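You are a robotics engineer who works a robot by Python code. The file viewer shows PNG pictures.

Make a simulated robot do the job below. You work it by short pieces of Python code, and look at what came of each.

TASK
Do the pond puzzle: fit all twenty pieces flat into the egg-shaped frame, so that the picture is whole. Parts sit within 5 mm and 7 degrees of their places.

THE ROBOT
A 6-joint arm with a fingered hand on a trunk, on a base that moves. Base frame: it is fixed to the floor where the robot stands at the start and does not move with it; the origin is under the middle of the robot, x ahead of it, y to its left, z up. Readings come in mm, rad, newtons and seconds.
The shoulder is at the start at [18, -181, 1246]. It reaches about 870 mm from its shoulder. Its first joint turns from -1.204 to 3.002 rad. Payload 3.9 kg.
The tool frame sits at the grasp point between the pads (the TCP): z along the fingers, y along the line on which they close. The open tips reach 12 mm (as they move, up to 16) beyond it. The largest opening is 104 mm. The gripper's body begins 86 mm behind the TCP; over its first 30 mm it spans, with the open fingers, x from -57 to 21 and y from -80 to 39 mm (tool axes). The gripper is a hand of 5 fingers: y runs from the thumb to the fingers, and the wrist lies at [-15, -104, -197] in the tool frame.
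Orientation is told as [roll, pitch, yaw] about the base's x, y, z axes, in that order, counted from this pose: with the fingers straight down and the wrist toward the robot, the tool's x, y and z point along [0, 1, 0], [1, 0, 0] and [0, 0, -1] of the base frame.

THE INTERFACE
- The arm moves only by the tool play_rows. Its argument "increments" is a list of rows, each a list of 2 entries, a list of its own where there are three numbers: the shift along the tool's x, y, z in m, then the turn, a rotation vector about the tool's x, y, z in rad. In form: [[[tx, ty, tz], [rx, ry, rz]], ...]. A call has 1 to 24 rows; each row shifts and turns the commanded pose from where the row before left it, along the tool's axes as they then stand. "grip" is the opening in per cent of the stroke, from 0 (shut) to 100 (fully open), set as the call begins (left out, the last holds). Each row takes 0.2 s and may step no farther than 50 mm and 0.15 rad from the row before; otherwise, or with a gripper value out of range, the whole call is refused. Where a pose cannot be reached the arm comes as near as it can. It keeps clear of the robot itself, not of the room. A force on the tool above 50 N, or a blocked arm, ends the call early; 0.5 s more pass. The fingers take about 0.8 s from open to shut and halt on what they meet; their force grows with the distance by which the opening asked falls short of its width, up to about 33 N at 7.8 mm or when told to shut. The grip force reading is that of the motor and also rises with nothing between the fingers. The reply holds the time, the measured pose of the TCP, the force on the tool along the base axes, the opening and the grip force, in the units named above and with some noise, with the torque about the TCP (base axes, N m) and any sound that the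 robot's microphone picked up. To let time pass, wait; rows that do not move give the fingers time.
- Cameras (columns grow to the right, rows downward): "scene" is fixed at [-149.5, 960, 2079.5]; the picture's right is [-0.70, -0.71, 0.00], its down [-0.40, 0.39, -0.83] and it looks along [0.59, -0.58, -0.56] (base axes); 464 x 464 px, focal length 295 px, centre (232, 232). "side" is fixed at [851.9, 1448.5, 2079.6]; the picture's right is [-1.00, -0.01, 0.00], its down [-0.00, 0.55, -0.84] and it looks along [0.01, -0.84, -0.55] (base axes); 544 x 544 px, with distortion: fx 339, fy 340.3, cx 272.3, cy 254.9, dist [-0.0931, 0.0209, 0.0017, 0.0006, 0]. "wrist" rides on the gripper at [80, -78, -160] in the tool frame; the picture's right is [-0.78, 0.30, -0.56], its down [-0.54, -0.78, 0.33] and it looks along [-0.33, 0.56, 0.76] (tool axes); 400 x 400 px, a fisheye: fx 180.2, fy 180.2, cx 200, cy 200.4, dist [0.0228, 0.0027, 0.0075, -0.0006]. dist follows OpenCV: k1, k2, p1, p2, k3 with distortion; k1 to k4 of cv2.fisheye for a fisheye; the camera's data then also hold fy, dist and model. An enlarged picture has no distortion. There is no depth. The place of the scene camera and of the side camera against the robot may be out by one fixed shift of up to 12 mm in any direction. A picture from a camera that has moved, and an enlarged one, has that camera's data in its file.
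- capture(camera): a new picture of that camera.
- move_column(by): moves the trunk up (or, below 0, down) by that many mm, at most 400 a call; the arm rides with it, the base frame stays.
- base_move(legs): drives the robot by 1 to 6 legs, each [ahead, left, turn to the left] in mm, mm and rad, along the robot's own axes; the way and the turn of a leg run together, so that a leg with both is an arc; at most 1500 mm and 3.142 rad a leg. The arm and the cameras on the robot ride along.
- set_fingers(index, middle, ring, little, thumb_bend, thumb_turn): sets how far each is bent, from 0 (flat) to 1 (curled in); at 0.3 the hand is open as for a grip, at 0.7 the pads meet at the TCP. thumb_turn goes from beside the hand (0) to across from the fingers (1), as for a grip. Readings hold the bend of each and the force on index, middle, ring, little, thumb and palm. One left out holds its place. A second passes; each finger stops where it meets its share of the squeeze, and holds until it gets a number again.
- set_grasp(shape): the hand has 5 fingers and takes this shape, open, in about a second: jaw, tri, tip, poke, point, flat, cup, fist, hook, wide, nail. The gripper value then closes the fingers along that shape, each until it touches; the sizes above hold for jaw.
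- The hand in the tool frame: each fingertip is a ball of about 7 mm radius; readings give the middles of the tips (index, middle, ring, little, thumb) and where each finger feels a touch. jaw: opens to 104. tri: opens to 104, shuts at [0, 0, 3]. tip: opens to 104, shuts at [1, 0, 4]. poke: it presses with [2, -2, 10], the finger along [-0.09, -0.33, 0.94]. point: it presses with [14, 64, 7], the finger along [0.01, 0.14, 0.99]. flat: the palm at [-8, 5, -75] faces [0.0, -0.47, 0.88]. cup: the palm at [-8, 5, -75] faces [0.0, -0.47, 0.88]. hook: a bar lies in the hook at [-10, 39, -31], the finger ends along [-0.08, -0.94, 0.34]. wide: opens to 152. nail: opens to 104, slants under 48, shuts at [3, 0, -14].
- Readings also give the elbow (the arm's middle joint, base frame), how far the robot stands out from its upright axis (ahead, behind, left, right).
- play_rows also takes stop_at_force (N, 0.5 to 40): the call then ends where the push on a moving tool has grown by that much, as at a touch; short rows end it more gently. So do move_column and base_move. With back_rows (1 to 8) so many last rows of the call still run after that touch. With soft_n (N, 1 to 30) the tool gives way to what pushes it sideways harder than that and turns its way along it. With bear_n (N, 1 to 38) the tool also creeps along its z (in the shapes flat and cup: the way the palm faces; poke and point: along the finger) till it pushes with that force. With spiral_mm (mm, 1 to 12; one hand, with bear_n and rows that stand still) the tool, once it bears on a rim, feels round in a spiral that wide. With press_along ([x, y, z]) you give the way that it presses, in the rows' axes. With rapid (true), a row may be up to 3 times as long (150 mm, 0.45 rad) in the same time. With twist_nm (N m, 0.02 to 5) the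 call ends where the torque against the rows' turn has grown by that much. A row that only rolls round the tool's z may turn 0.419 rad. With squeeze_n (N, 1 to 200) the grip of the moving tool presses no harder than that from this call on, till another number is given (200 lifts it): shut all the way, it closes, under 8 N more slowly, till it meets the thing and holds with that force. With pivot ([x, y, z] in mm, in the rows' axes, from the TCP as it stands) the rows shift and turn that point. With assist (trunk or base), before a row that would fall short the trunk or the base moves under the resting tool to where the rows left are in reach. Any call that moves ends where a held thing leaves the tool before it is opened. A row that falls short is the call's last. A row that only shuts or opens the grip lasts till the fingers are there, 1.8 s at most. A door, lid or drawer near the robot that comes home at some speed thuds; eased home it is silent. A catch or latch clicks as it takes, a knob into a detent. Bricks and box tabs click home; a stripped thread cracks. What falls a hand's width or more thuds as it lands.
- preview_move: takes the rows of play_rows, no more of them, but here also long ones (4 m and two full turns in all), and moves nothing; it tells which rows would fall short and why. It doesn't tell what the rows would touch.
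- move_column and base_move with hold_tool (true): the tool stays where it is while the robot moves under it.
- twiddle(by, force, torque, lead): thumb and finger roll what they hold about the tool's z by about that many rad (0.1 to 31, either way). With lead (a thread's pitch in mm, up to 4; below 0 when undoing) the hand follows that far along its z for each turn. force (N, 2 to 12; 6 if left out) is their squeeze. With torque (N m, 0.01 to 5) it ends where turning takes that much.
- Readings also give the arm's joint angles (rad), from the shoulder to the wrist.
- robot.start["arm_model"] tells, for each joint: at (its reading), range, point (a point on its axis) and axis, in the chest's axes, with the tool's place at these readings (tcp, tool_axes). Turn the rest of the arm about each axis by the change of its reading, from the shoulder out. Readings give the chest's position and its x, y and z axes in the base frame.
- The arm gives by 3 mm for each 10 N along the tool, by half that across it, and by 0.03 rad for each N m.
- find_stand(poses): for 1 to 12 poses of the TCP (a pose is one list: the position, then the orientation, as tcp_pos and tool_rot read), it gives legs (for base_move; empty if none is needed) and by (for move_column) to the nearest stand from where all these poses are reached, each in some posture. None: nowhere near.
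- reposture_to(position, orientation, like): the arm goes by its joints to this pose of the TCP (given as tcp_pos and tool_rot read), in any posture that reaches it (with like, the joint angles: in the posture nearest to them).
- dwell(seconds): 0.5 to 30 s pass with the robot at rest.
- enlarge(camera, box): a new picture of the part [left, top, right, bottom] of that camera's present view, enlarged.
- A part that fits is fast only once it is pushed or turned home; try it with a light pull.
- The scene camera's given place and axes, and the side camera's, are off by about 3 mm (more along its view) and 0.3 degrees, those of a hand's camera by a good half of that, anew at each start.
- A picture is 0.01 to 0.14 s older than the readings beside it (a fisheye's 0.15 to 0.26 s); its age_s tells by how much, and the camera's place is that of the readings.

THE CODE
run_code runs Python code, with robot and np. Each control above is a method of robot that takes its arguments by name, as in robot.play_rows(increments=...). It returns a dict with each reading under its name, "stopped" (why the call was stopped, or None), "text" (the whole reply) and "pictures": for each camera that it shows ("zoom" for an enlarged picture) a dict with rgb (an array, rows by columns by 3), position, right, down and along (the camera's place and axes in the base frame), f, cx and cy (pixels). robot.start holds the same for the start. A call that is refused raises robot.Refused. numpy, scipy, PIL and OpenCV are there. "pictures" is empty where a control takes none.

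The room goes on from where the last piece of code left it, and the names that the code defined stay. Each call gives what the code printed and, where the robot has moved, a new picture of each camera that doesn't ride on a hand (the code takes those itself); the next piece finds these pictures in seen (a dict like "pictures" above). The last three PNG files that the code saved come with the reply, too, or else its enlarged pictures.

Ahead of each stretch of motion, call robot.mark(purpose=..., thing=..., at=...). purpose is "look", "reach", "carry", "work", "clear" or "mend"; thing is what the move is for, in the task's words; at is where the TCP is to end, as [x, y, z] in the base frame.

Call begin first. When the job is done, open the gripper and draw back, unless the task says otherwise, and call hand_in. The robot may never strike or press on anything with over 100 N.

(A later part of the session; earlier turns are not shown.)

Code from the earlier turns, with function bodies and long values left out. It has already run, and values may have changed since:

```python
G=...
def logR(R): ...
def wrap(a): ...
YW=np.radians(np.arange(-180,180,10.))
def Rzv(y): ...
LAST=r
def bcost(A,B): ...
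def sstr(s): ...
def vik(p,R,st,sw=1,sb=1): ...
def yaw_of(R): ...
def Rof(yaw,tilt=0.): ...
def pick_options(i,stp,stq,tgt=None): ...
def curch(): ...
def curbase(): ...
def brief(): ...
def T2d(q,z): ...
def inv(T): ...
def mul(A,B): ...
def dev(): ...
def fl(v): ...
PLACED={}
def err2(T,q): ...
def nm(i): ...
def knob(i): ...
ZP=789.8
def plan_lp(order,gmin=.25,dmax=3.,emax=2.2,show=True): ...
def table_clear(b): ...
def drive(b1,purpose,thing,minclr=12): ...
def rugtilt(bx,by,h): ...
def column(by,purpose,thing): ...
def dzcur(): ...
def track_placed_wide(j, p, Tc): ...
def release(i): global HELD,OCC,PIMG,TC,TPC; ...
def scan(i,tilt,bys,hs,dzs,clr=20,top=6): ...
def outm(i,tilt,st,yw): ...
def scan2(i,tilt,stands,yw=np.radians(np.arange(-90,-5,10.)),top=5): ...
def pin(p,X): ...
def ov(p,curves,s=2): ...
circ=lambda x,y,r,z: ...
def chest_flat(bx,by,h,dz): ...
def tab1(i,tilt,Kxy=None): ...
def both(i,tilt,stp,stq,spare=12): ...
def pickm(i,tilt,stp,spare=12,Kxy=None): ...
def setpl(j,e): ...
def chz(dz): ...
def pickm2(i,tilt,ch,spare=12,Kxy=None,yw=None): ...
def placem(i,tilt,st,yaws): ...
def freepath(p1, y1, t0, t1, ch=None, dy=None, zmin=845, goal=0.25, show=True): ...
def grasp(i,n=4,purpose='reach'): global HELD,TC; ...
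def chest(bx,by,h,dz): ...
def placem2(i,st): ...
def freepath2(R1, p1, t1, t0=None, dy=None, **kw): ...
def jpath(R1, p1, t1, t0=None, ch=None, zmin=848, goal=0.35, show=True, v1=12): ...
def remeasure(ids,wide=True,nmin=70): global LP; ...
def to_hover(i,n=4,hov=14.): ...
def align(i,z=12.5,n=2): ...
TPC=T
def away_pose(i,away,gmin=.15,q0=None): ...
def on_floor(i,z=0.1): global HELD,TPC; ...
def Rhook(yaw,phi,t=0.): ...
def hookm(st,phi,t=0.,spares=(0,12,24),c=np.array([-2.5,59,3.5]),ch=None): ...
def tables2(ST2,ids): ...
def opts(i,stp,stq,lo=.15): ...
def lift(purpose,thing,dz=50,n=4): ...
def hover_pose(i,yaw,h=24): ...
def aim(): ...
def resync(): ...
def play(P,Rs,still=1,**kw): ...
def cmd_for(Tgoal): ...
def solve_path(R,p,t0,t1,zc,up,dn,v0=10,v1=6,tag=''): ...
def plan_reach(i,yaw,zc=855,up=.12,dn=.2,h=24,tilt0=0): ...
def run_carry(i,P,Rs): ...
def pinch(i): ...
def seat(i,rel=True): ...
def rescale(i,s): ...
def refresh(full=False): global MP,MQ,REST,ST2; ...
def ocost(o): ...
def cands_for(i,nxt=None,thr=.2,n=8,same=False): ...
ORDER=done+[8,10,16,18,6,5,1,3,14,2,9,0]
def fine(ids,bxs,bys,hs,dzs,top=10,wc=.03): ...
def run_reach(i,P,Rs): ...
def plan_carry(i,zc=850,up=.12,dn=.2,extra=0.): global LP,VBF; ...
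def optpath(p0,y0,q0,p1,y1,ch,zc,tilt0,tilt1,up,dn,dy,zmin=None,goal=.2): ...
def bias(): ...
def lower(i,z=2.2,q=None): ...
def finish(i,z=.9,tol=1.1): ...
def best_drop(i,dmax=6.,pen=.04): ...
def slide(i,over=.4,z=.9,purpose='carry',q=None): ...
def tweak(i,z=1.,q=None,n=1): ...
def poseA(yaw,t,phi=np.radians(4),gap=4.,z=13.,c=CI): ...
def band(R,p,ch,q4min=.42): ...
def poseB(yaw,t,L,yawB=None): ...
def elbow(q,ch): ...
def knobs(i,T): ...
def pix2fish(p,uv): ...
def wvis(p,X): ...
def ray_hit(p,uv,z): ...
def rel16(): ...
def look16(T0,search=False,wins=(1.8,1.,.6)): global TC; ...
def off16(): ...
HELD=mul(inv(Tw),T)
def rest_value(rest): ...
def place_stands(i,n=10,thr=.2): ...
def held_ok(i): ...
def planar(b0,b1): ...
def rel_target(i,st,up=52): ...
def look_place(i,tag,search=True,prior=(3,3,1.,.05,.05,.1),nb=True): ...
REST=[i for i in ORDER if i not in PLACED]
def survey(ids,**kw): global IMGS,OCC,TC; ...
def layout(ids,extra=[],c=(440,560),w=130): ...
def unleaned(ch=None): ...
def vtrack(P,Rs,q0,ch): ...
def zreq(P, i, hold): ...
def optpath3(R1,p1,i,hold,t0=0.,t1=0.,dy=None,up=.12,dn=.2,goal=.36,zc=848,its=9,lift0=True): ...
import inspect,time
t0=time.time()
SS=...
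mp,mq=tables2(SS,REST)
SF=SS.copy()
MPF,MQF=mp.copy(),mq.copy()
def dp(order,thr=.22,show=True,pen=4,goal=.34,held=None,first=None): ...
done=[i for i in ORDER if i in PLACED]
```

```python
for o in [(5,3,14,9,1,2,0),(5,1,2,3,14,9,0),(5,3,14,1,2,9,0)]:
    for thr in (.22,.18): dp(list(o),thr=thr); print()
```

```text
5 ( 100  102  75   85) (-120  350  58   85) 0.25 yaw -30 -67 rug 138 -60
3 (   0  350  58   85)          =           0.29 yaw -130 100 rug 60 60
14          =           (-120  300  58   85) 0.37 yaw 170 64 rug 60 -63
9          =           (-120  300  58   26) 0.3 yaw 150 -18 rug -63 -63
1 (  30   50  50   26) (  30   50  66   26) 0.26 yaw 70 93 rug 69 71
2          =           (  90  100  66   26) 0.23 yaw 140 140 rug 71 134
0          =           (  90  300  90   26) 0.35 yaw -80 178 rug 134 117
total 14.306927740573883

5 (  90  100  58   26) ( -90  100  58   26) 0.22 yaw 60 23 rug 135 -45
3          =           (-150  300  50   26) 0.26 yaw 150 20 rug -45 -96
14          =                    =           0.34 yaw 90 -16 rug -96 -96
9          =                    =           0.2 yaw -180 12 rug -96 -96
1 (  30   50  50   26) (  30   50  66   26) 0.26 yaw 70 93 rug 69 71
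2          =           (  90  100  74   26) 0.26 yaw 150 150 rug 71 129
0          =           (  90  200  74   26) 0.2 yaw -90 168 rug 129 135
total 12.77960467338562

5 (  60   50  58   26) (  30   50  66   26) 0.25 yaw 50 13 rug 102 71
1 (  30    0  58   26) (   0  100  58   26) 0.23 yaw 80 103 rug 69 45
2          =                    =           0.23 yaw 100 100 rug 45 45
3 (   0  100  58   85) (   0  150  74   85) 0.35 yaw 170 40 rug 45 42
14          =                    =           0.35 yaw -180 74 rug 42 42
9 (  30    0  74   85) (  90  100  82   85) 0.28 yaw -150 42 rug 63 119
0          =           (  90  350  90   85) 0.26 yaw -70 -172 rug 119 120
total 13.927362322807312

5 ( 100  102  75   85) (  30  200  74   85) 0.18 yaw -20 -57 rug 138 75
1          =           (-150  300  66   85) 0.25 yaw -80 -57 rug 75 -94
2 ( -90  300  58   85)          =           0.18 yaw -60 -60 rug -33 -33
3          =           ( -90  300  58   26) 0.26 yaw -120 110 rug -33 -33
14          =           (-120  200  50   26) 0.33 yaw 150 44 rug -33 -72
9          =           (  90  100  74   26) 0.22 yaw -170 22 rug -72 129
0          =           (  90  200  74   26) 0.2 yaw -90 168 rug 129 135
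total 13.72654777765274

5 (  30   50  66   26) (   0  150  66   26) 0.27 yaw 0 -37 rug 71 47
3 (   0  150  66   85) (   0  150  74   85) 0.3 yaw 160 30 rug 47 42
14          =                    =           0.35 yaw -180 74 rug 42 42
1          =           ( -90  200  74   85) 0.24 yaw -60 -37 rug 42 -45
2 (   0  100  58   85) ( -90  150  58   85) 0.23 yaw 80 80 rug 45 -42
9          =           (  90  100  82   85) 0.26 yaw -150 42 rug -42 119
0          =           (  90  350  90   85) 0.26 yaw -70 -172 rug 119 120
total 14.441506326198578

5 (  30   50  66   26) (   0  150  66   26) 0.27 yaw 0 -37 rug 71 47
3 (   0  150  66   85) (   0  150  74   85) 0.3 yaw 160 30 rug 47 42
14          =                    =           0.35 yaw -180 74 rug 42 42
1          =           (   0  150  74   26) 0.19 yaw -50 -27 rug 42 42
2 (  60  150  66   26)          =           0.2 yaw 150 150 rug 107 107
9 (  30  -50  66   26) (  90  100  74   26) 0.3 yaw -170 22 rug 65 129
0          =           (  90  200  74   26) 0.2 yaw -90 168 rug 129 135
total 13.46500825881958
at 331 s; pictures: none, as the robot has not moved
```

```python
for o in [(5,3,14,9,1,0,2),(5,3,14,9,0,1,2),(5,3,1,9,0,14,2),(5,3,1,9,0,2,14),(5,3,14,1,2,0,9),(5,3,14,9,2,0,1)]:
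    print(o,end=' '); plan_lp(done+list(o))
ORDER=done+[5,3,14,9,1,2,0]; LP=plan_lp(ORDER); REST=[i for i in ORDER if i not in PLACED]
def S4(st): return (st[0],st[1],np.radians(st[2]),st[3])
def detail(i,st,which,yaws):
    s=S4(st) if len(st)==4 else st
    for y in yaws:
        if which=='pick': p=np.r_[knob(i)[:2],800]; R=Rzv(np.radians([y]))[0]
        else: p=np.r_[G[i][:2],802]; R=Rzv(np.array([np.radians(y)+G[i][2]]))[0]
        q,m=vik(np.array([p,p+[0,0,48]]),np.array([R,R]),s); print(i,which,st if len(st)==4 else 'here',y,'m',m.min(0)[:4].round(2),'q',q[0].round(2))
detail(5,(90,100,58,26),'pick',[50,60,65,70])
for st in [(-90,100,58,26),(-100,100,58,26),(-90,80,58,26),(-70,100,58,26)]:
    detail(5,st,'place',[50,60,65]); detail(3,st,'pick',[140,150,160])
detail(3,(-150,300,50,26),'place',[140,150,160])
detail(14,(-150,300,50,26),'pick',[80,90,100]);detail(14,(-150,300,50,26),'place',[80,90,100])
detail(9,(-150,300,50,26),'pick',[160,170,180,190]);detail(9,(-150,300,50,26),'place',[160,170,180,190])
```

```text
(5, 3, 14, 9, 1, 0, 2) clearances {5: 1.22, 3: 1.28, 14: 2.0, 9: 1.37, 1: 1.6, 0: 0.86, 2: 0.65} slack 0.0
(5, 3, 14, 9, 0, 1, 2) clearances {5: 1.22, 3: 1.29, 14: 2.0, 9: 1.36, 0: 1.03, 1: 1.11, 2: 0.66} slack 0.0
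(5, 3, 1, 9, 0, 14, 2) clearances {5: 1.22, 3: 1.29, 1: 1.6, 9: 1.6, 0: 1.2, 14: 0.69, 2: 0.62} slack 0.0
(5, 3, 1, 9, 0, 2, 14) clearances {5: 1.22, 3: 1.28, 1: 1.6, 9: 1.6, 0: 1.2, 2: 0.62, 14: 0.69} slack 0.0
(5, 3, 14, 1, 2, 0, 9) clearances {5: 1.23, 3: 1.26, 14: 2.0, 1: 1.45, 2: 1.08, 0: 0.69, 9: 1.17} slack 0.0
(5, 3, 14, 9, 2, 0, 1) clearances {5: 1.23, 3: 1.26, 14: 2.0, 9: 1.38, 2: 1.87, 0: 0.69, 1: 1.01} slack 0.0
clearances {5: 1.23, 3: 1.26, 14: 2.0, 9: 1.38, 1: 1.6, 2: 1.1, 0: 0.69} slack 0.0
5 pick (90, 100, 58, 26) 50 m [0.81 0.21 1.77 2.66] q [-0.12  1.07  0.    1.07  1.54 -0.64 -0.54]
5 pick (90, 100, 58, 26) 60 m [0.88 0.31 1.74 2.62] q [ 0.02  1.05  0.    0.91  1.67 -0.81 -0.9 ]
5 pick (90, 100, 58, 26) 65 m [0.77 0.36 1.71 2.6 ] q [ 0.12  1.03  0.    0.81  1.68 -0.91 -1.06]
5 pick (90, 100, 58, 26) 70 m [0.63 0.29 1.69 2.61] q [ 0.25  1.    0.    0.66  1.65 -1.02 -1.23]
5 place (-90, 100, 58, 26) 50 m [0.04 0.04 0.65 2.25] q [ 1.04 -0.09  0.    0.07 -0.76 -0.79  1.31]
5 place (-90, 100, 58, 26) 60 m [0.32 0.53 0.52 2.09] q [ 0.89 -0.07  0.    0.41 -0.59 -0.83  0.96]
5 place (-90, 100, 58, 26) 65 m [0.33 0.61 0.49 2.04] q [ 0.86 -0.07  0.    0.48 -0.51 -0.82  0.82]
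3 pick (-90, 100, 58, 26) 140 m [0.45 0.29 1.99 2.91] q [-0.21  1.2   0.    0.85  1.97 -1.56 -2.29]
3 pick (-90, 100, 58, 26) 150 m [0.34 0.33 1.92 2.78] q [-0.11  1.16  0.    0.83  1.8  -1.67 -2.4 ]
3 pick (-90, 100, 58, 26) 160 m [0.25 0.36 1.86 2.68] q [-0.04  1.12  0.    0.83  1.65 -1.76 -2.52]
5 place (-100, 100, 58, 26) 50 m [-0.28 -0.36  0.75  2.34] q [ 1.19 -0.07  0.   -0.24 -0.84 -0.65  1.44]
5 place (-100, 100, 58, 26) 60 m [0.25 0.33 0.61 2.17] q [ 0.95 -0.06  0.    0.29 -0.6  -0.77  0.99]
5 place (-100, 100, 58, 26) 65 m [0.34 0.45 0.57 2.11] q [ 0.91 -0.05  0.    0.39 -0.52 -0.77  0.83]
3 pick (-100, 100, 58, 26) 140 m [0.37 0.33 1.91 2.77] q [-0.06  1.16  0.    0.73  1.84 -1.64 -2.32]
3 pick (-100, 100, 58, 26) 150 m [0.26 0.31 1.84 2.67] q [ 0.06  1.11  0.    0.69  1.65 -1.75 -2.45]
3 pick (-100, 100, 58, 26) 160 m [0.19 0.3  1.79 2.59] q [ 0.13  1.07  0.    0.68  1.49 -1.82 -2.59]
5 place (-90, 80, 58, 26) 50 m [0.19 0.28 0.88 2.51] q [ 0.99 -0.1   0.    0.23 -0.67 -0.87  1.21]
5 place (-90, 80, 58, 26) 60 m [-0.35 -0.35  0.78  2.38] q [ 1.23 -0.07  0.   -0.31 -0.82 -0.52  1.31]
5 place (-90, 80, 58, 26) 65 m [ 0.01 -0.04  0.72  2.3 ] q [ 1.07 -0.07  0.    0.04 -0.64 -0.63  1.  ]
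3 pick (-90, 80, 58, 26) 140 m [0.47 0.29 1.99 2.91] q [-0.21  1.2   0.    0.91  1.97 -1.54 -2.23]
3 pick (-90, 80, 58, 26) 150 m [0.35 0.35 1.91 2.77] q [-0.1   1.16  0.    0.89  1.8  -1.66 -2.34]
3 pick (-90, 80, 58, 26) 160 m [0.26 0.39 1.84 2.66] q [-0.03  1.11  0.    0.88  1.65 -1.75 -2.46]
5 place (-70, 100, 58, 26) 50 m [0.27 0.58 0.48 2.1 ] q [ 0.89 -0.12  0.    0.39 -0.71 -0.93  1.2 ]
5 place (-70, 100, 58, 26) 60 m [0.28 0.78 0.37 1.96] q [ 0.81 -0.11  0.    0.55 -0.59 -0.9   0.93]
5 place (-70, 100, 58, 26) 65 m [0.29 0.83 0.33 1.92] q [ 0.79 -0.1   0.    0.61 -0.53 -0.88  0.8 ]
3 pick (-70, 100, 58, 26) 140 m [-0.2  -0.07  2.15  3.21] q [-0.46  1.3   0.    1.    2.19 -1.41 -2.28]
3 pick (-70, 100, 58, 26) 150 m [0.31 0.15 2.07 3.06] q [-0.36  1.26  0.    1.    2.02 -1.52 -2.36]
3 pick (-70, 100, 58, 26) 160 m [0.39 0.22 2.01 2.94] q [-0.29  1.22  0.    1.01  1.87 -1.62 -2.45]
3 place (-150, 300, 50, 26) 140 m [0.4  0.53 0.66 2.06] q [ 0.88  0.05  0.    0.43 -0.49 -0.83  0.92]
3 place (-150, 300, 50, 26) 150 m [0.48 0.64 0.62 1.97] q [ 0.83  0.07  0.    0.55 -0.33 -0.81  0.65]
3 place (-150, 300, 50, 26) 160 m [0.5  0.68 0.63 1.94] q [ 0.81  0.1   0.    0.62 -0.16 -0.8   0.38]
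14 pick (-150, 300, 50, 26) 80 m [0.84 0.26 1.81 2.6 ] q [-0.15  1.1   0.    1.34  1.7  -0.87 -1.  ]
14 pick (-150, 300, 50, 26) 90 m [0.94 0.43 1.73 2.47] q [-0.02  1.05  0.    1.23  1.7  -1.07 -1.22]
14 pick (-150, 300, 50, 26) 100 m [0.75 0.57 1.65 2.36] q [ 0.12  0.99  0.    1.11  1.65 -1.26 -1.41]
14 place (-150, 300, 50, 26) 80 m [0.21 0.41 0.62 2.18] q [ 0.96 -0.07  0.    0.25 -0.74 -1.16  1.67]
14 place (-150, 300, 50, 26) 90 m [0.34 0.92 0.42 1.96] q [ 0.82 -0.06  0.    0.53 -0.7  -1.16  1.42]
14 place (-150, 300, 50, 26) 100 m [0.35 1.11 0.29 1.8 ] q [ 0.74 -0.05  0.    0.69 -0.64 -1.11  1.21]
9 pick (-150, 300, 50, 26) 160 m [0.32 0.25 1.97 2.88] q [-0.25  1.2   0.    0.96  1.77 -1.69 -2.61]
9 pick (-150, 300, 50, 26) 170 m [0.28 0.25 1.95 2.83] q [-0.24  1.18  0.    1.01  1.66 -1.73 -2.7 ]
9 pick (-150, 300, 50, 26) 180 m [0.2  0.23 1.93 2.8 ] q [-0.25  1.17  0.    1.07  1.57 -1.76 -2.8 ]
9 pick (-150, 300, 50, 26) 190 m [0.11 0.17 1.93 2.8 ] q [-0.28  1.17  0.    1.15  1.49 -1.77 -2.89]
9 place (-150, 300, 50, 26) 160 m [0.2  0.35 0.87 2.48] q [ 0.98 -0.08  0.    0.24 -0.71 -0.99  1.41]
9 place (-150, 300, 50, 26) 170 m [0.04 0.04 0.68 2.25] q [ 1.04 -0.06  0.    0.08 -0.75 -0.81  1.33]
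9 place (-150, 300, 50, 26) 180 m [0.34 0.53 0.55 2.09] q [ 0.89 -0.05  0.    0.41 -0.59 -0.84  0.99]
9 place (-150, 300, 50, 26) 190 m [0.37 0.67 0.49 1.99] q [ 0.84 -0.03  0.    0.54 -0.44 -0.82  0.71]
at 331 s; pictures: none, as the robot has not moved
```

```python
lift('clear',nm(6),52); brief()
ok=drive((88,100,np.radians(58)),'reach',nm(5)); print(ok,resync()); brief()
detail(5,curch(),'pick',[50,55,60,65,70])
```

```text
t 332.5 tcp [402.4, 537.4, 854.7] rot [-0.001, -0.019, 2.474] F [-0.3, -0.2, 1.1] open 28.2 gf 0.1 ff [0.0, 0.0, 0.0, 0.0, 0.1, 0.1] base [99.7, 102.2, 1.304] q [0.454, 0.194, 0.0, 1.496, 0.819, -1.637, -1.047]
drive [-6.73  9.87 -0.29] clear table/legs [33. 66.] tcp y range 430.0 537.0 z 855.0
landed [ 81.1  100.7    1.02] off [-6.9   0.7   0.21] clear [41. 82.] dev [ 5.25  0.51  0.05  2.94 -3.01  1.54]
True [-7.38  0.82 -1.29]
t 333.9 tcp [500.0, 431.0, 855.3] rot [-0.003, -0.022, 2.19] F [0.5, 0.6, -0.1] open 28.1 gf 0.1 ff [0.0, 0.0, 0.0, 0.1, 0.0, 0.0] base [81.1, 100.7, 1.016] q [0.454, 0.195, 0.0, 1.492, 0.82, -1.637, -1.047]
5 pick here 50 m [0.86 0.24 1.74 2.64] q [-0.08  1.06  0.    1.02  1.55 -0.67 -0.58]
5 pick here 55 m [0.91 0.28 1.73 2.63] q [-0.01  1.05  0.    0.94  1.62 -0.75 -0.77]
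5 pick here 60 m [0.81 0.33 1.72 2.61] q [ 0.08  1.04  0.    0.85  1.66 -0.84 -0.94]
5 pick here 65 m [0.68 0.32 1.7  2.61] q [ 0.2   1.01  0.    0.72  1.66 -0.95 -1.11]
5 pick here 70 m [0.46 0.13 1.69 2.68] q [ 0.4   0.98  0.    0.49  1.59 -1.07 -1.32]
at 334 s; pictures: scene, side
```

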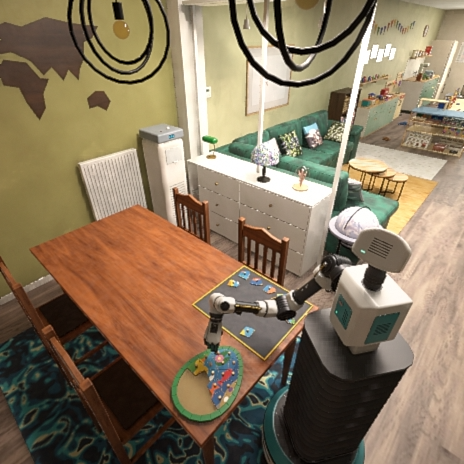

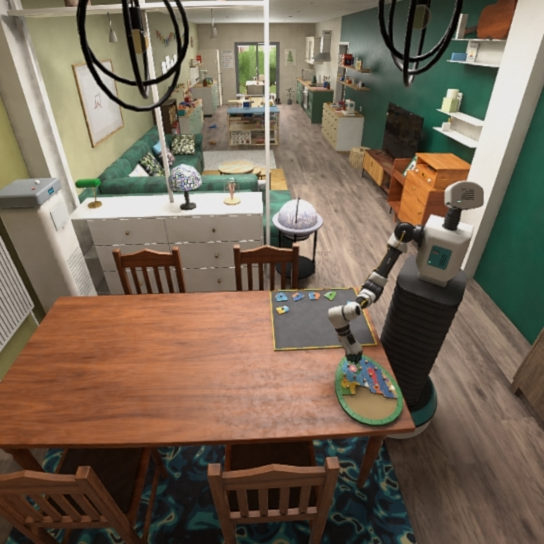

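```python
print(dev())
P,Rs,ok=plan_reach(5,np.radians(60),zc=850)
if not ok:
    R,p=hover_pose(5,np.radians(60)); P,Rs,ok=optpath3(R,p,5,False)
print(ok)
for a,b in zip(P,Rs): print(a.round(0),round(np.degrees(yaw_of(b))))
```

```text
[-2.13  1.32 -1.25  0.39 -2.19  3.99]
reach 5 yaw 60 margin [0.36 0.28 0.29 1.44] turn -65 opt [[8.8, 16.7, 3.2, 0.1], [34.0, 10.7, -5.2, 0.3]] rows 17 len 522.0 q [-0.03  1.12  0.    0.96  1.72 -0.81 -0.86] every row is in reach
True
[515. 420. 857.] 124
[534. 404. 858.] 123
[560. 382. 858.] 121
[591. 354. 858.] 119
[623. 324. 857.] 117
[654. 293. 856.] 114
[683. 261. 855.] 111
[711. 228. 854.] 107
[737. 193. 853.] 101
[760. 156. 853.] 95
[780. 119. 853.] 87
[794.  86. 852.] 78
[803.  58. 852.] 70
[808.  36. 850.] 63
[810.  26. 841.] 60
[810.  26. 832.] 60
[810.  26. 825.] 60
at 334 s; pictures: scene, side
```

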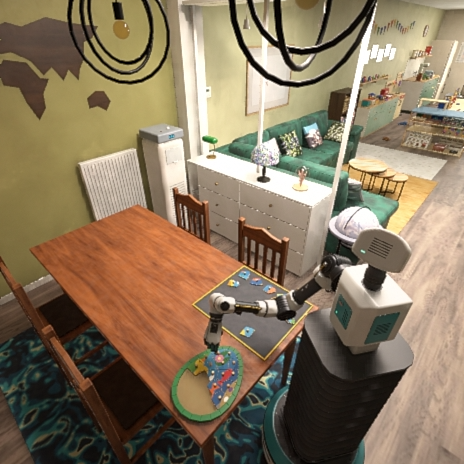

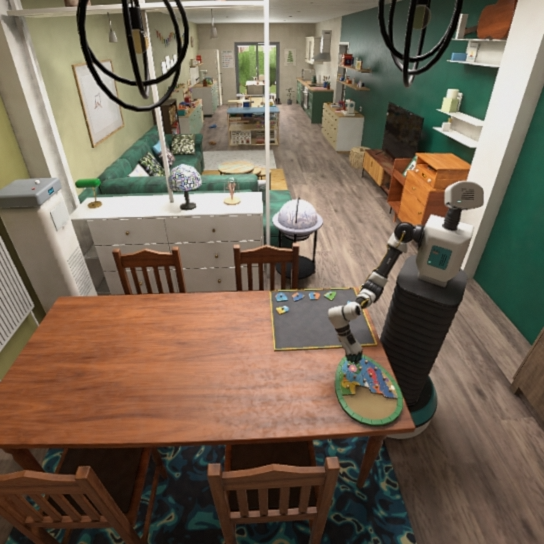

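```python
ok=run_reach(5,P,Rs); print(ok)
```

```text
t 338.0 tcp [810.9, 30.9, 827.5] rot [-0.012, -0.016, 1.043] F [0.8, 1.0, 0.1] open 28.1 gf 0.1 ff [0.0, 0.0, 0.0, 0.0, 0.0, 0.1] base [81.1, 100.6, 1.016] q [-0.106, 1.148, 0.0, 1.049, 1.735, -0.737, -0.796]
dev [  1.3    4.9    2.42   7.82 -18.41  -4.29]
[hover 5] ids [5, 0] cam fit [-0.52  0.48 -0.45] bias [0.12 0.04] vis-cmd [0.9  6.49 1.49] knob in tool [-0.9  -6.06 39.47] shape change 0.54 scale 1.0056
True
at 338 s; pictures: scene, side, c.png
```

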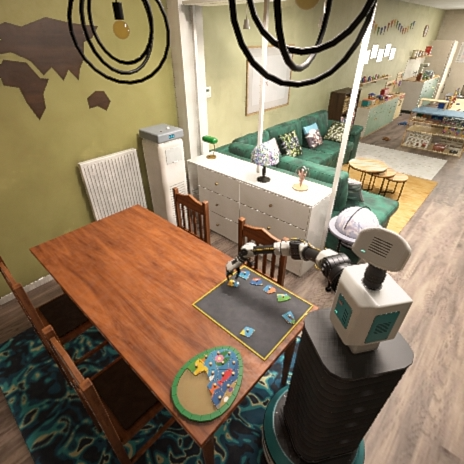

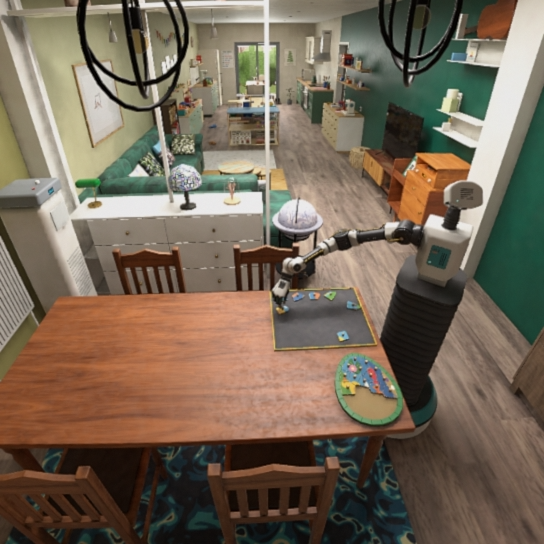

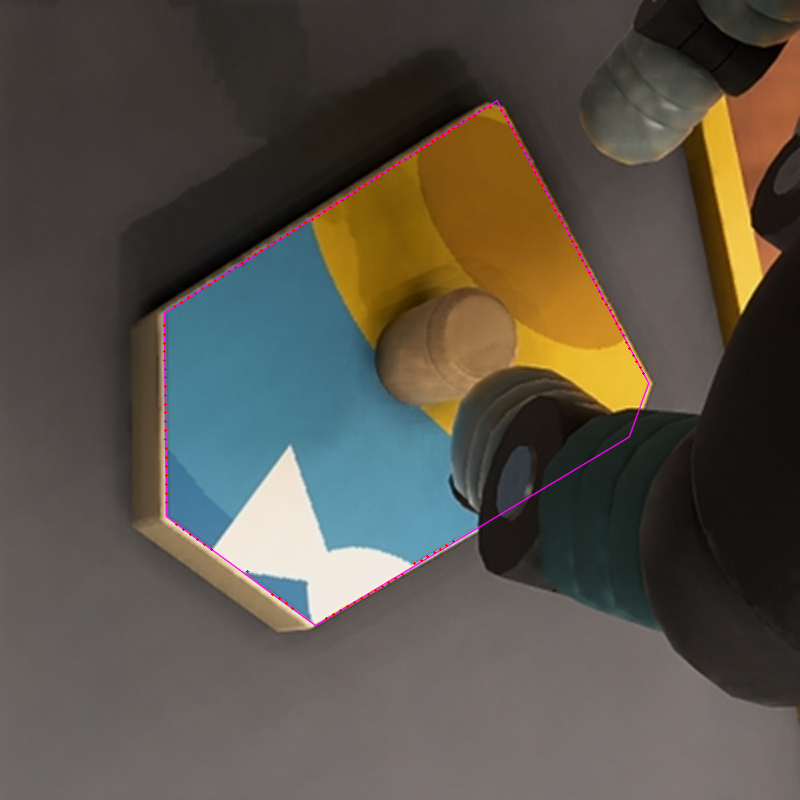

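```python
ok=grasp(5); print(ok); pinch(5); print(LAST['finger forces'])
```

```text
before closing: knob off the pinch (across, along, down) [ 0.07  0.92 -0.7 ] tips [-0.1 21.1  4.2] [  0.  -22.3   3. ]
t 341.7 tcp [810.5, 22.5, 798.2] rot [-0.012, -0.009, 1.039] F [0.2, 1.7, 2.7] open 5.0 gf 5.9 ff [9.4, 0.0, 0.0, 0.1, 6.0, 0.0] base [81.1, 100.6, 1.016] q [-0.009, 1.066, 0.0, 0.922, 1.696, -0.777, -0.904]
tips [1.2, 8.6, 5.1] [0.4, -13.9, 3.0] touch [[1.9, 6.1, 7.5], None, None, None, [0.4, -8.5, 2.9]]
   in hand: moved [-1.35 -1.07  0.97] [-0.19  0.31  1.36] 116 0.022 knob at pinch height [ 0.85 -1.63  1.81]
True
   knob in pinch [ 0.85 -1.63  1.81] tips mid [ 0.8  -2.65  4.05] open 5.0 dev [ 1.8   1.12 -0.15]
[9.4, 0.0, 0.0, 0.1, 6.0, 0.0]
at 342 s; pictures: scene, side, b.png
```

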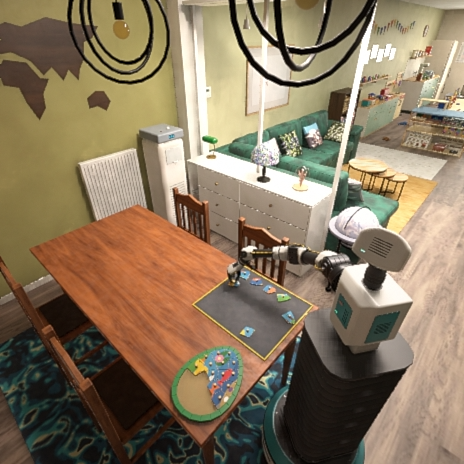

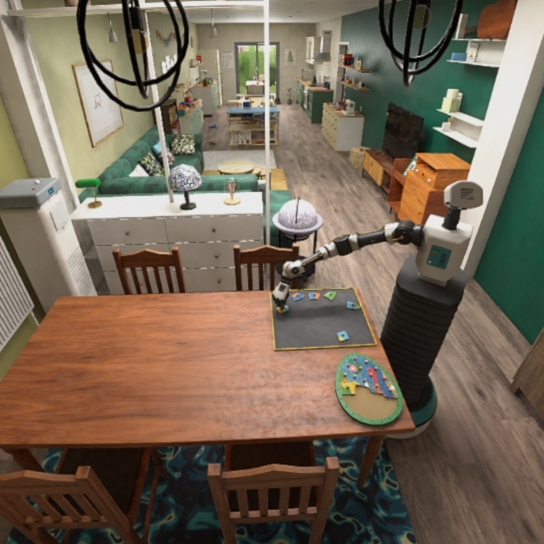

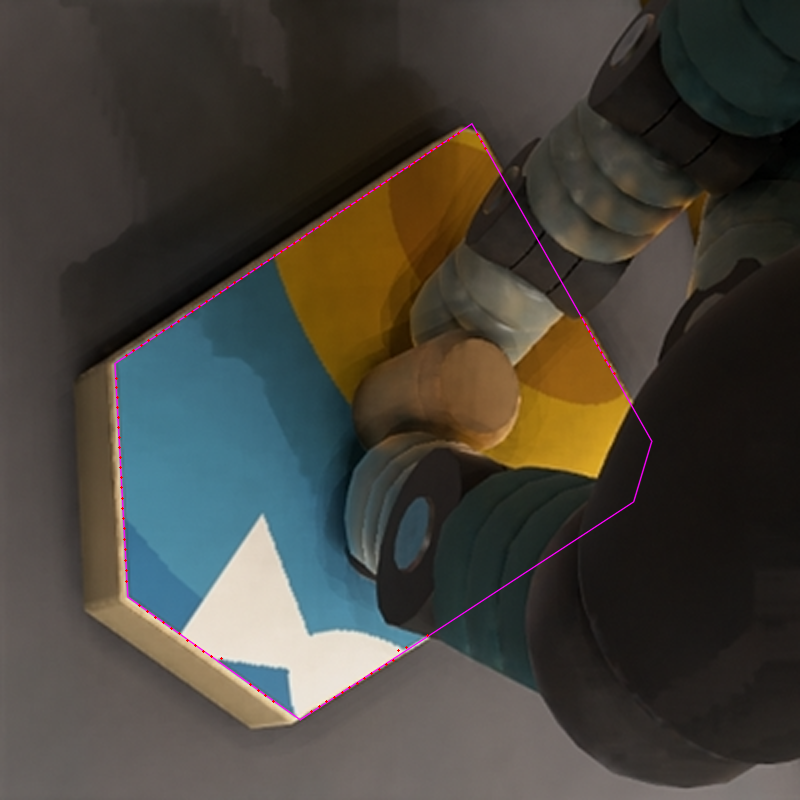

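```python
LP=plan_lp(ORDER)
def place_fine(i,bxs,bys,hs,nxt=None,top=12,dz=None):
    R,p=mul(T2d(LP[i]['drop'],ZP),inv(HELD)); p=p-bias(); dz=dzcur() if dz is None else dz; out=[]
    for bx in bxs:
        for by in bys:
            for h in hs:
                st=(bx,by,np.radians(h),dz); tc=table_clear(st[:3]); rg=rugtilt(*st[:3])[1]
                if tc[0]<32 or tc[1]<55 or abs(rg)<22: continue
                ds=np.array([[0,0,0],[8,0,0],[-8,0,0],[0,8,0],[0,-8,0],[0,0,55]]); m=vik(p+ds,np.array([R]*6),st)[1]; m[:,1]-=.1; M=m.min()
                if M<.15: continue
                out.append((M,st,rg))
    res=[]
    for M,st,rg in out:
        t=''; mn=1
        if nxt is not None:
            yw,mp,mq,qp,qq=pick_options(nxt,st,st); ok=[(int(round(np.degrees(y))),round(float(a),2)) for y,a in zip(yw,mp) if a>.25]; t=f'{ok[:1]}..{ok[-1:]} n{len(ok)} both {np.minimum(mp,mq).max():.2f}'
        res.append((M,st,rg,t))
    for M,st,rg,t in sorted(res,key=lambda x:-x[0])[:top]: print(sstr(st),round(M,2),'rug',round(rg),t)
    print('yaw',np.degrees(yaw_of(R)))
place_fine(5,np.arange(-130,41,15),np.arange(40,261,30),[50,54,58,62,66],nxt=3,top=40)
```

```text
clearances {5: 1.15, 3: 1.29, 14: 2.0, 9: 1.01, 1: 1.58, 2: 1.17, 0: 0.59} slack 0.0
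(-130  130  66   27) 0.48 rug -84 []..[] n0 both -1.11
(-130  130  62   27) 0.45 rug -83 []..[] n0 both -2.00
(-100  100  66   27) 0.45 rug -56 [(145, 0.28)]..[(170, 0.27)] n6 both -1.10
(-115  100  66   27) 0.41 rug -71 []..[] n0 both -2.00
(-115  130  62   27) 0.39 rug -68 []..[] n0 both -1.10
(-115  130  66   27) 0.37 rug -69 []..[] n0 both -1.09
(-115  130  58   27) 0.36 rug -68 []..[] n0 both -2.00
( -85  100  62   27) 0.36 rug -40 [(-180, 0.27)]..[(175, 0.29)] n7 both -1.12
( -70   70  66   27) 0.35 rug -27 []..[] n0 both -1.14
( -85  100  66   27) 0.35 rug -41 []..[] n0 both -1.10
(-130  160  54   27) 0.35 rug -82 [(-105, 0.27)]..[(-100, 0.31)] n2 both -2.00
(-130  160  58   27) 0.34 rug -81 []..[] n0 both -1.13
(-130  160  66   27) 0.34 rug -82 []..[] n0 both -1.08
(-100  130  58   27) 0.33 rug -53 [(120, 0.28)]..[(130, 0.26)] n3 both -1.13
( -10   70  66   27) 0.33 rug 33 []..[] n0 both -1.10
(-130  160  62   27) 0.31 rug -81 []..[] n0 both -1.11
(-130  250  66   27) 0.31 rug -77 []..[] n0 both -1.02
(-100  100  62   27) 0.31 rug -55 [(135, 0.29)]..[(160, 0.27)] n6 both -2.00
( -70  100  62   27) 0.29 rug -25 []..[] n0 both -1.10
(-130  220  66   27) 0.29 rug -78 []..[] n0 both -1.02
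(-130  190  66   27) 0.28 rug -80 []..[] n0 both -1.06
(-115  160  54   27) 0.28 rug -67 [(-105, 0.27)]..[(100, 0.27)] n2 both -1.14
(-100  130  54   27) 0.28 rug -54 [(110, 0.29)]..[(125, 0.31)] n4 both -2.00
( -70  100  58   27) 0.28 rug -25 [(-180, 0.26)]..[(175, 0.28)] n7 both -1.14
(-100  130  62   27) 0.28 rug -53 []..[] n0 both -1.10
(-100  130  66   27) 0.26 rug -54 []..[] n0 both -1.06
(-115  160  50   27) 0.26 rug -70 [(-90, 0.31)]..[(100, 0.28)] n5 both -2.00
(-115  250  66   27) 0.26 rug -62 []..[] n0 both 0.12
( -85  130  54   27) 0.25 rug -39 [(120, 0.29)]..[(145, 0.28)] n6 both -1.13
(   5   70  62   27) 0.25 rug 49 []..[] n0 both -1.12
(-115  160  66   27) 0.24 rug -67 []..[] n0 both -1.05
(-130  190  50   27) 0.24 rug -83 [(-100, 0.26)]..[(80, 0.27)] n5 both -2.00
( -70  100  66   27) 0.24 rug -26 []..[] n0 both -1.07
(-100  160  50   27) 0.23 rug -55 [(-95, 0.27)]..[(110, 0.31)] n5 both -1.13
(   5   70  66   27) 0.22 rug 48 []..[] n0 both -1.11
(-115  220  66   27) 0.22 rug -63 []..[] n0 both 0.17
(-115  160  58   27) 0.22 rug -66 []..[] n0 both -1.11
( -85  130  58   27) 0.21 rug -38 [(130, 0.27)]..[(160, 0.26)] n7 both -1.11
(-115  160  62   27) 0.21 rug -66 []..[] n0 both -1.07
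(-130  190  62   27) 0.2 rug -79 []..[] n0 both -1.08
yaw 20.96376609108686
at 342 s; pictures: none, as the robot has not moved
```

```python
def rel_target2(i,st,up=52):
    R,p=mul(T2d(LP[i]['drop'],ZP+up),inv(HELD)); p=p-bias(); cp,cR=chest(*st); c0,R0=chest(*curbase(),dzcur())
    return mul((R0,c0),mul(inv((cR,cp)),(R,p)))
print(chest(*curbase(),dzcur()),curch())
ST=(-97,100,np.radians(65),dzcur())
R,p=rel_target2(5,ST); print(p,np.degrees(yaw_of(R)),logR(R@Rof(yaw_of(R),0).T),vik(p,R,curch())); print(rel_target(5,ST[:3])[1])
P,Rs,ok=optpath3(R,p,5,True,dn=.02); print(ok)
for a,b in zip(P,Rs): print(a.round(0),round(np.degrees(yaw_of(b))))
```

```text
(array([  37.4 ,   78.24, 1275.22]), array([[ 0.53, -0.85, -0.02],
       [ 0.85,  0.53,  0.01],
       [-0.  , -0.02,  1.  ]])) (array([  41.1,   76.8, 1276.5]), array([[ 0.53, -0.85, -0.01],
       [ 0.85,  0.53,  0.01],
       [-0.01, -0.02,  1.  ]]))
[673.52 478.56 872.48] 14.167485522950498 [-0.01 -0.05  0.  ] (array([ 0.75,  0.03,  0.  ,  0.85, -0.47, -1.12,  0.85]), array([0.43, 1.23, 0.46, 1.98, 9.  ]))
[697.21 479.06 853.15]
path margin [0.45 0.36 0.47 1.69] turn -46 rows 17 len 487.0 q [ 0.76  0.05  0.    0.84 -0.41 -1.14  0.83] every row is in reach
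True
[809.  21. 812.] 60
[807.  38. 822.] 61
[804.  69. 824.] 62
[799. 107. 825.] 62
[792. 149. 831.] 62
[783. 190. 838.] 60
[773. 230. 847.] 58
[761. 270. 856.] 54
[748. 309. 864.] 50
[734. 349. 870.] 44
[719. 385. 872.] 38
[706. 415. 872.] 32
[695. 438. 872.] 26
[686. 456. 872.] 21
[680. 467. 872.] 18
[676. 473. 872.] 16
[674. 479. 872.] 14
at 342 s; pictures: scene, side
```

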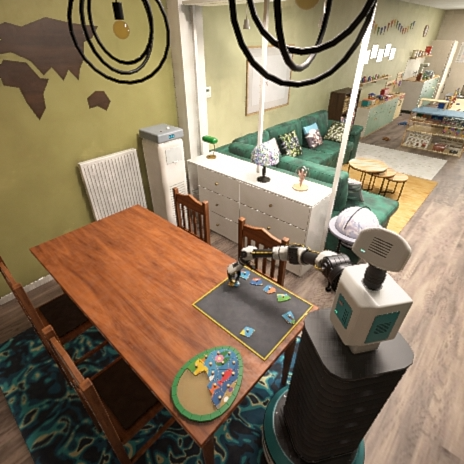

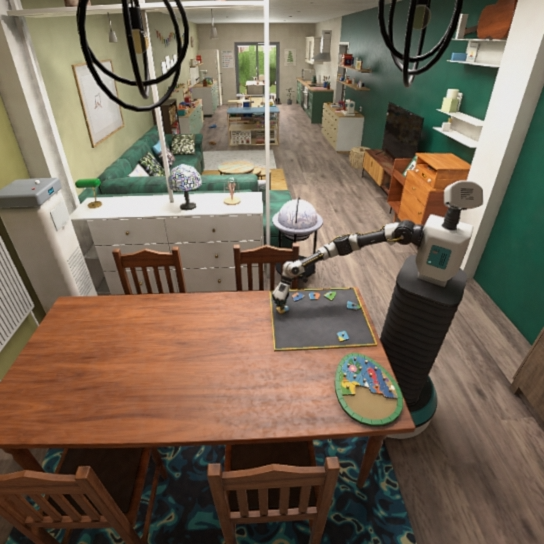

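```python
robot.mark(purpose='carry',thing=nm(5),at=fl(np.r_[G[5][:2],802])); r=play(P,Rs,still=0); brief(); print(held_ok(5),LAST['fingertips'][0],LAST['fingertips'][4],LAST['touch'])
if held_ok(5) and not r['stopped']:
    ok=drive(ST[:3],'carry',nm(5)); print(ok,resync()); brief()
    look_place(5,'high',search='rot',nb=False); pinch(5)
```

```text
t 345.5 tcp [673.5, 476.5, 870.1] rot [-0.017, -0.046, 0.246] F [-0.1, 0.4, 0.2] open 5.0 gf 6.2 ff [5.9, 0.0, 0.0, 0.0, 6.0, 0.1] base [81.1, 100.6, 1.016] q [0.719, 0.033, 0.0, 0.908, -0.464, -1.14, 0.845]
True [1.2, 8.6, 5.1] [0.4, -13.9, 3.0] [[0.9, 3.8, 3.2], None, None, None, [1.3, -7.7, 3.4]]
drive [-85.27 156.48   0.12] clear table/legs [41. 82.] tcp y range 476.0 543.0 z 870.0
landed [-98.2   99.3    1.13] off [-1.2  -0.7  -0.37] clear [224. 244.] dev [ 3.43  2.9  -5.58  0.8   0.57  3.34]
True [-0.6  -3.86  0.64]
t 347.9 tcp [451.7, 544.0, 866.9] rot [-0.02, -0.041, 0.363] F [0.1, -0.2, 0.1] open 5.0 gf 6.0 ff [6.6, 0.1, 0.0, 0.1, 6.5, 0.0] base [-98.2, 99.3, 1.128] q [0.675, -0.005, 0.0, 1.016, -0.511, -1.197, 0.833]
[high] cam fit [-1.7   1.09  0.72] [244, 713, 335] 0.067 | vis-cmd [ 2.63  2.25 -5.1 ] [ 6.   1.8 -2.2] F [0.1, -0.2, 0.1] ff 6.6 6.5
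   slip [-0.54  0.62  0.75] [-0.38  1.09 -2.33] 116 5 0.051 | z 66.5 tilt [-0.43 -0.26] vs drop [-19.33  -3.34  -2.62] vs fin [-19.11  -1.14  -1.47] gaps {4: 9, 6: -18.76, 18: -7.71, 19: 4.54}
   knob in pinch [ 1.61 -1.7   1.05] tips mid [ 0.8  -2.65  4.05] open 5.0 dev [ 2.83 -0.97 -4.95]
at 348 s; pictures: scene, side, a.png
```

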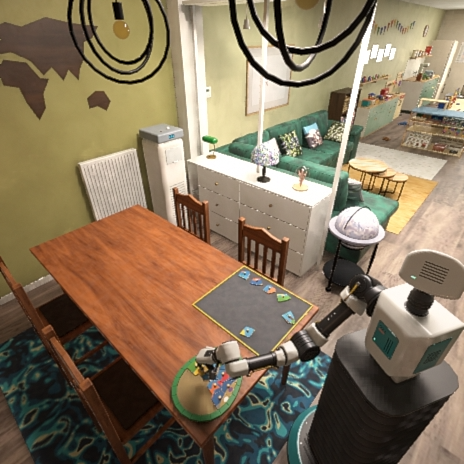

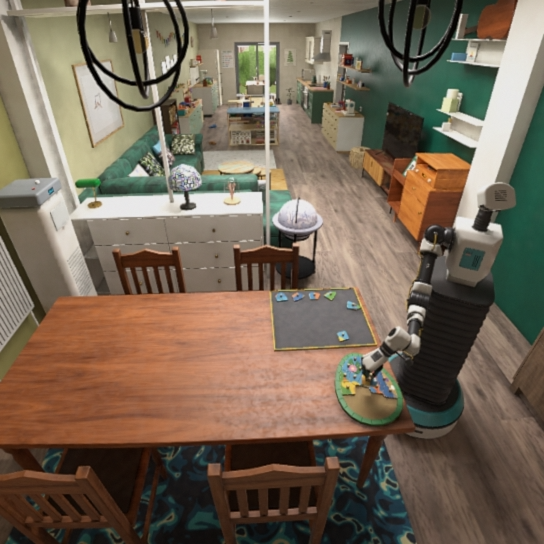

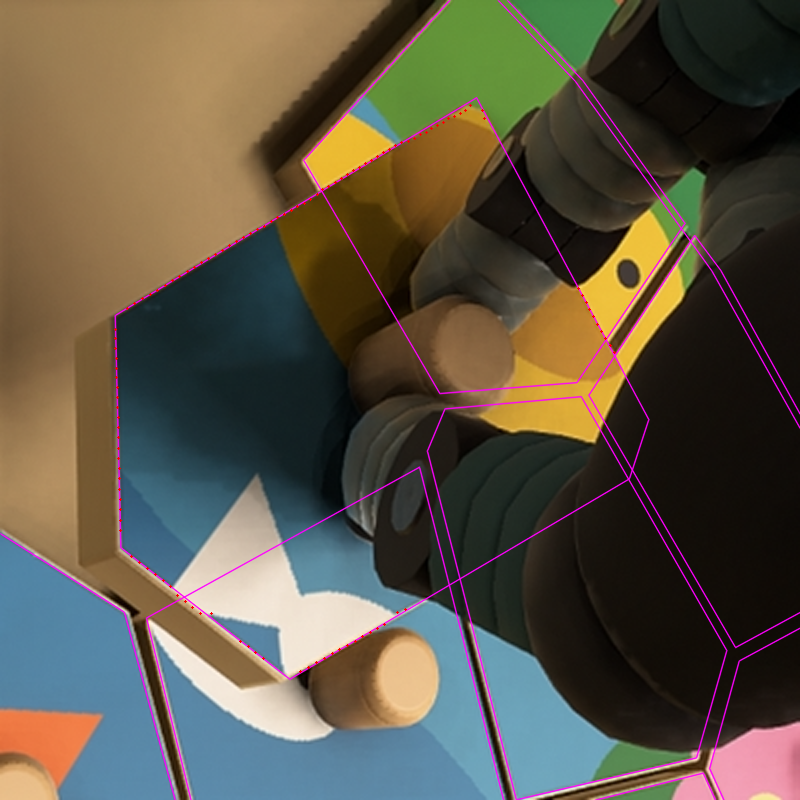

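```python
QD=best_drop(5,dmax=5); LP[5]['drop']=QD
R,p=cmd_for(T2d(QD,ZP+15)); print(vik(p,R,curch()))
to_hover(5,n=5,hov=15.); print(err2(TPC,QD)); print(dev())
```

```text
drop [0.17 4.98 1.13] {4: 1.74, 6: 1.75, 18: 4.55, 19: 5.05}
(array([ 0.74,  0.03,  0.  ,  0.75, -0.49, -0.99,  0.87]), array([0.43, 1.05, 0.43, 1.85, 9.  ]))
to hover [ 19.38   6.27 -51.52]
t 350.6 tcp [468.4, 553.4, 823.3] rot [-0.024, -0.033, 0.409] F [-0.7, -0.1, 0.6] open 5.2 gf 3.1 ff [3.8, 0.0, 0.0, 0.1, 3.7, 0.0] base [-98.1, 99.3, 1.128] q [0.735, 0.023, 0.0, 0.768, -0.503, -1.009, 0.871]
[hover] cam fit [-2.03  0.11 -3.07] [190, 383, 204] 0.047 | vis-cmd [-0.44  4.35 -0.81] [ 1.6  4.9 -2.7] F [-0.7, -0.1, 0.6] ff 3.8 3.7
   neighbours moved  4:unseen 19:[0.15 0.01 0.23](70,0.03) 18:[ 0.31 -0.28 -0.06](126,0.05) 6:[ 0.15 -0.06  0.01](182,0.05)
   slip [-0.14 -0.19 -0.57] [-0.18  0.58  2.13] 116 5 0.036 | z 18.73 tilt [0.73 0.45] vs drop [-3.33  4.68  2.08] vs fin [-3.08  6.88  2.98] gaps {4: 4.3, 6: -0.7, 18: 4.73, 19: 8.18}
   knob in pinch [ 1.49 -1.82  1.61]
[-3.21  1.86  2.1 ]
[ 0.14  2.16  2.97 -3.43 -0.25  0.09]
at 351 s; pictures: scene, side, a.png
```

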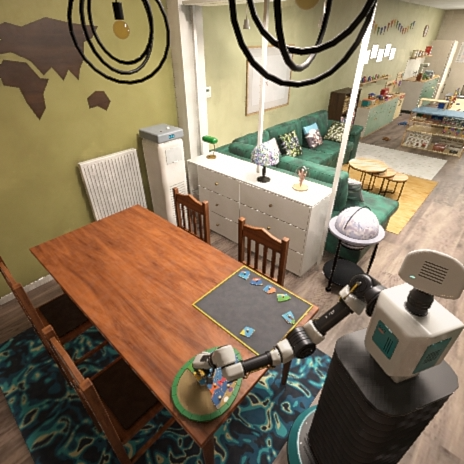

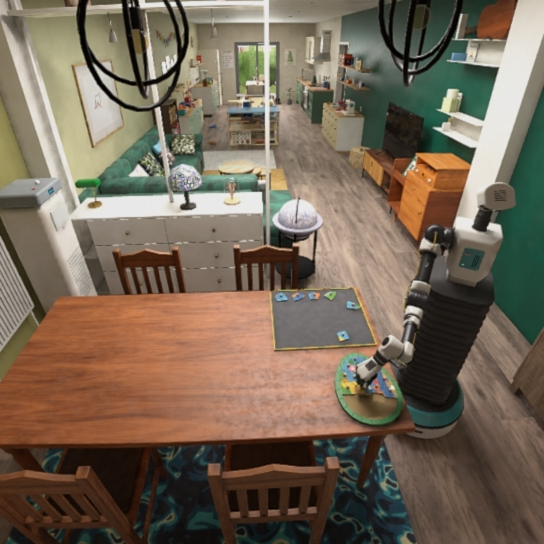

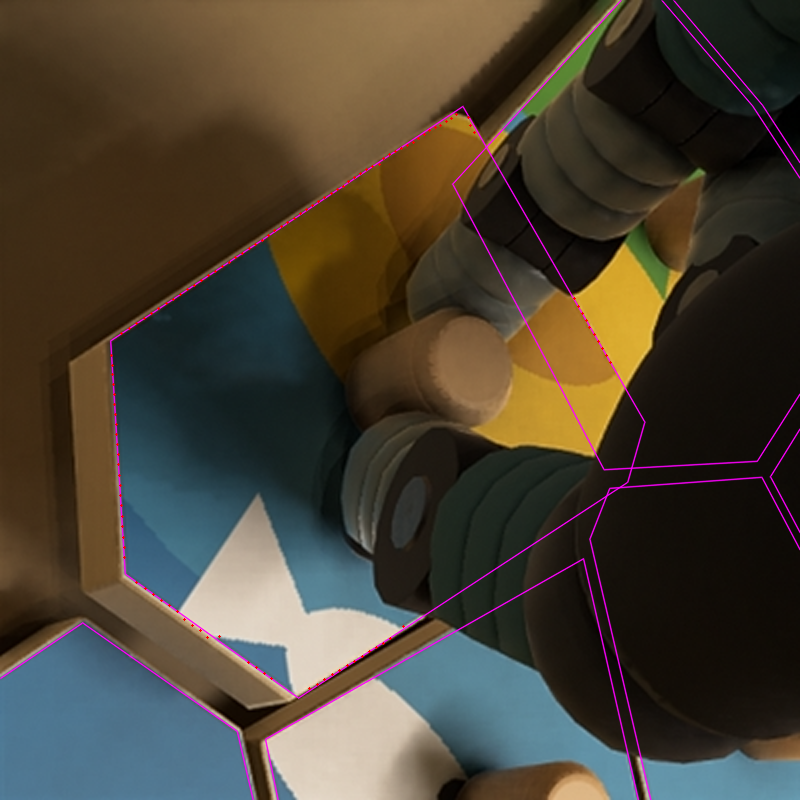

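```python
QD=best_drop(5,dmax=6.5); LP[5]['drop']=QD
r=align(5,z=13,n=3); print(err2(TPC,QD),dev())
```

```text
drop [0.15 6.49 0.9 ] {4: 2.01, 6: 1.98, 18: 6.09, 19: 6.44}
[aligned] cam fit [-0.59  0.58  0.77] [172, 372, 186] 0.047 | vis-cmd [-0.24  3.15  0.94] [0.1 4.  3.5] F [-0.4, 0.3, -0.3] ff 3.6 3.6
   slip [-0.11 -0.07  0.24] [-0.1  -0.12 -0.  ] 112 5 0.033 | z 14.99 tilt [-0.17  0.19] vs drop [ 0.1  -1.29  0.35] vs fin [0.25 5.19 1.26] gaps {4: 1.51, 6: 1.82, 18: 4.74, 19: 5.22}
   knob in pinch [ 1.49 -1.94  1.37] open 5.2 [1.2, 8.6, 5.1] [0.4, -13.9, 3.0] [[0.5, 4.1, 3.4], None, None, None, [1.7, -8.1, 3.0]]
[ 0.1  -1.29  0.35] [-1.14  0.52  0.97 -5.55  2.06  5.29]
at 352 s; pictures: scene, side, a.png
```

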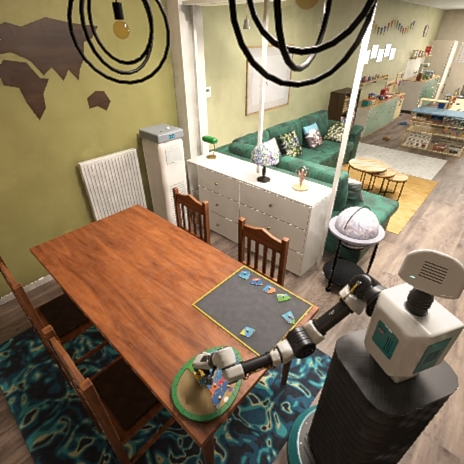

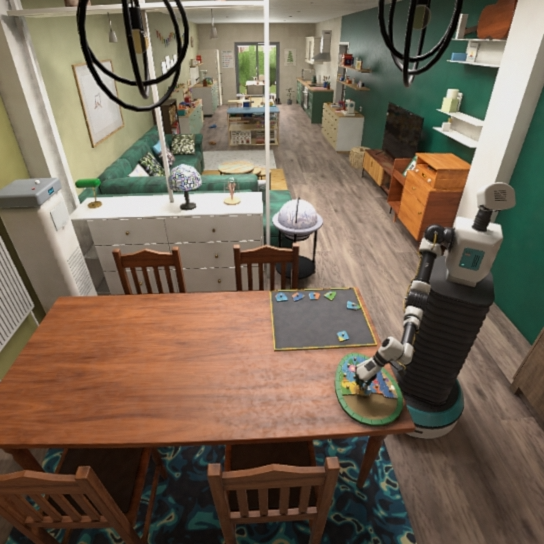

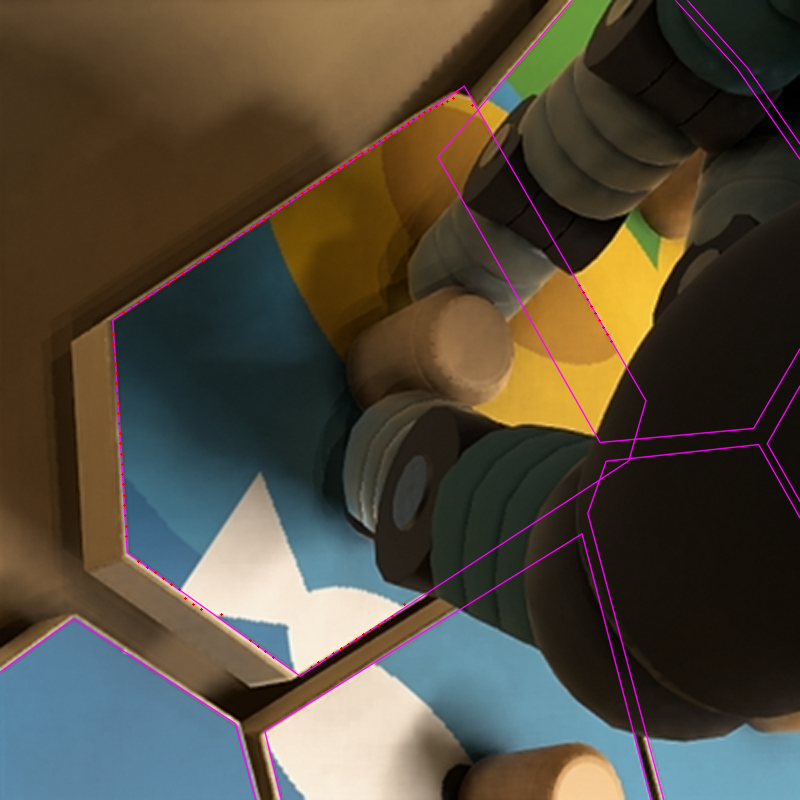

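```python
r=lower(5,z=2.0,q=QD+[0,-.6,0]); pinch(5); print(err2(TPC,QD))
```

```text
[down] cam fit [0.12 0.09 0.23] [166, 285, 157] 0.036 | vis-cmd [ 0.45  3.91 -0.21] [ 5.1  1.6 -2.8] F [0.3, 0.6, 2.4] ff 4.3 4.5
   neighbours moved  4:unseen 19:[0.04 0.11 0.03](69,0.02) 18:[ 0.03 -0.05 -0.05](119,0.07) 6:[ 0.07 -0.02  0.02](182,0.04)
   slip [ 0.4   0.41 -0.02] [-0.02  0.39 -0.26] 115 5 0.04 | z 0.83 tilt [ 0.25 -0.27] vs drop [ 0.99  4.85 -0.62] vs fin [1.24 7.05 0.04] gaps {4: 0.86, 6: 3.04, 18: 7.33, 19: 6.52}
   knob in pinch [ 1.71 -1.36  1.42] tips mid [ 1.25 -2.9   3.8 ] open 6.3 dev [-1.17  1.78  0.37]
[ 1.12  0.64 -0.63]
at 353 s; pictures: scene, side, a.png
```

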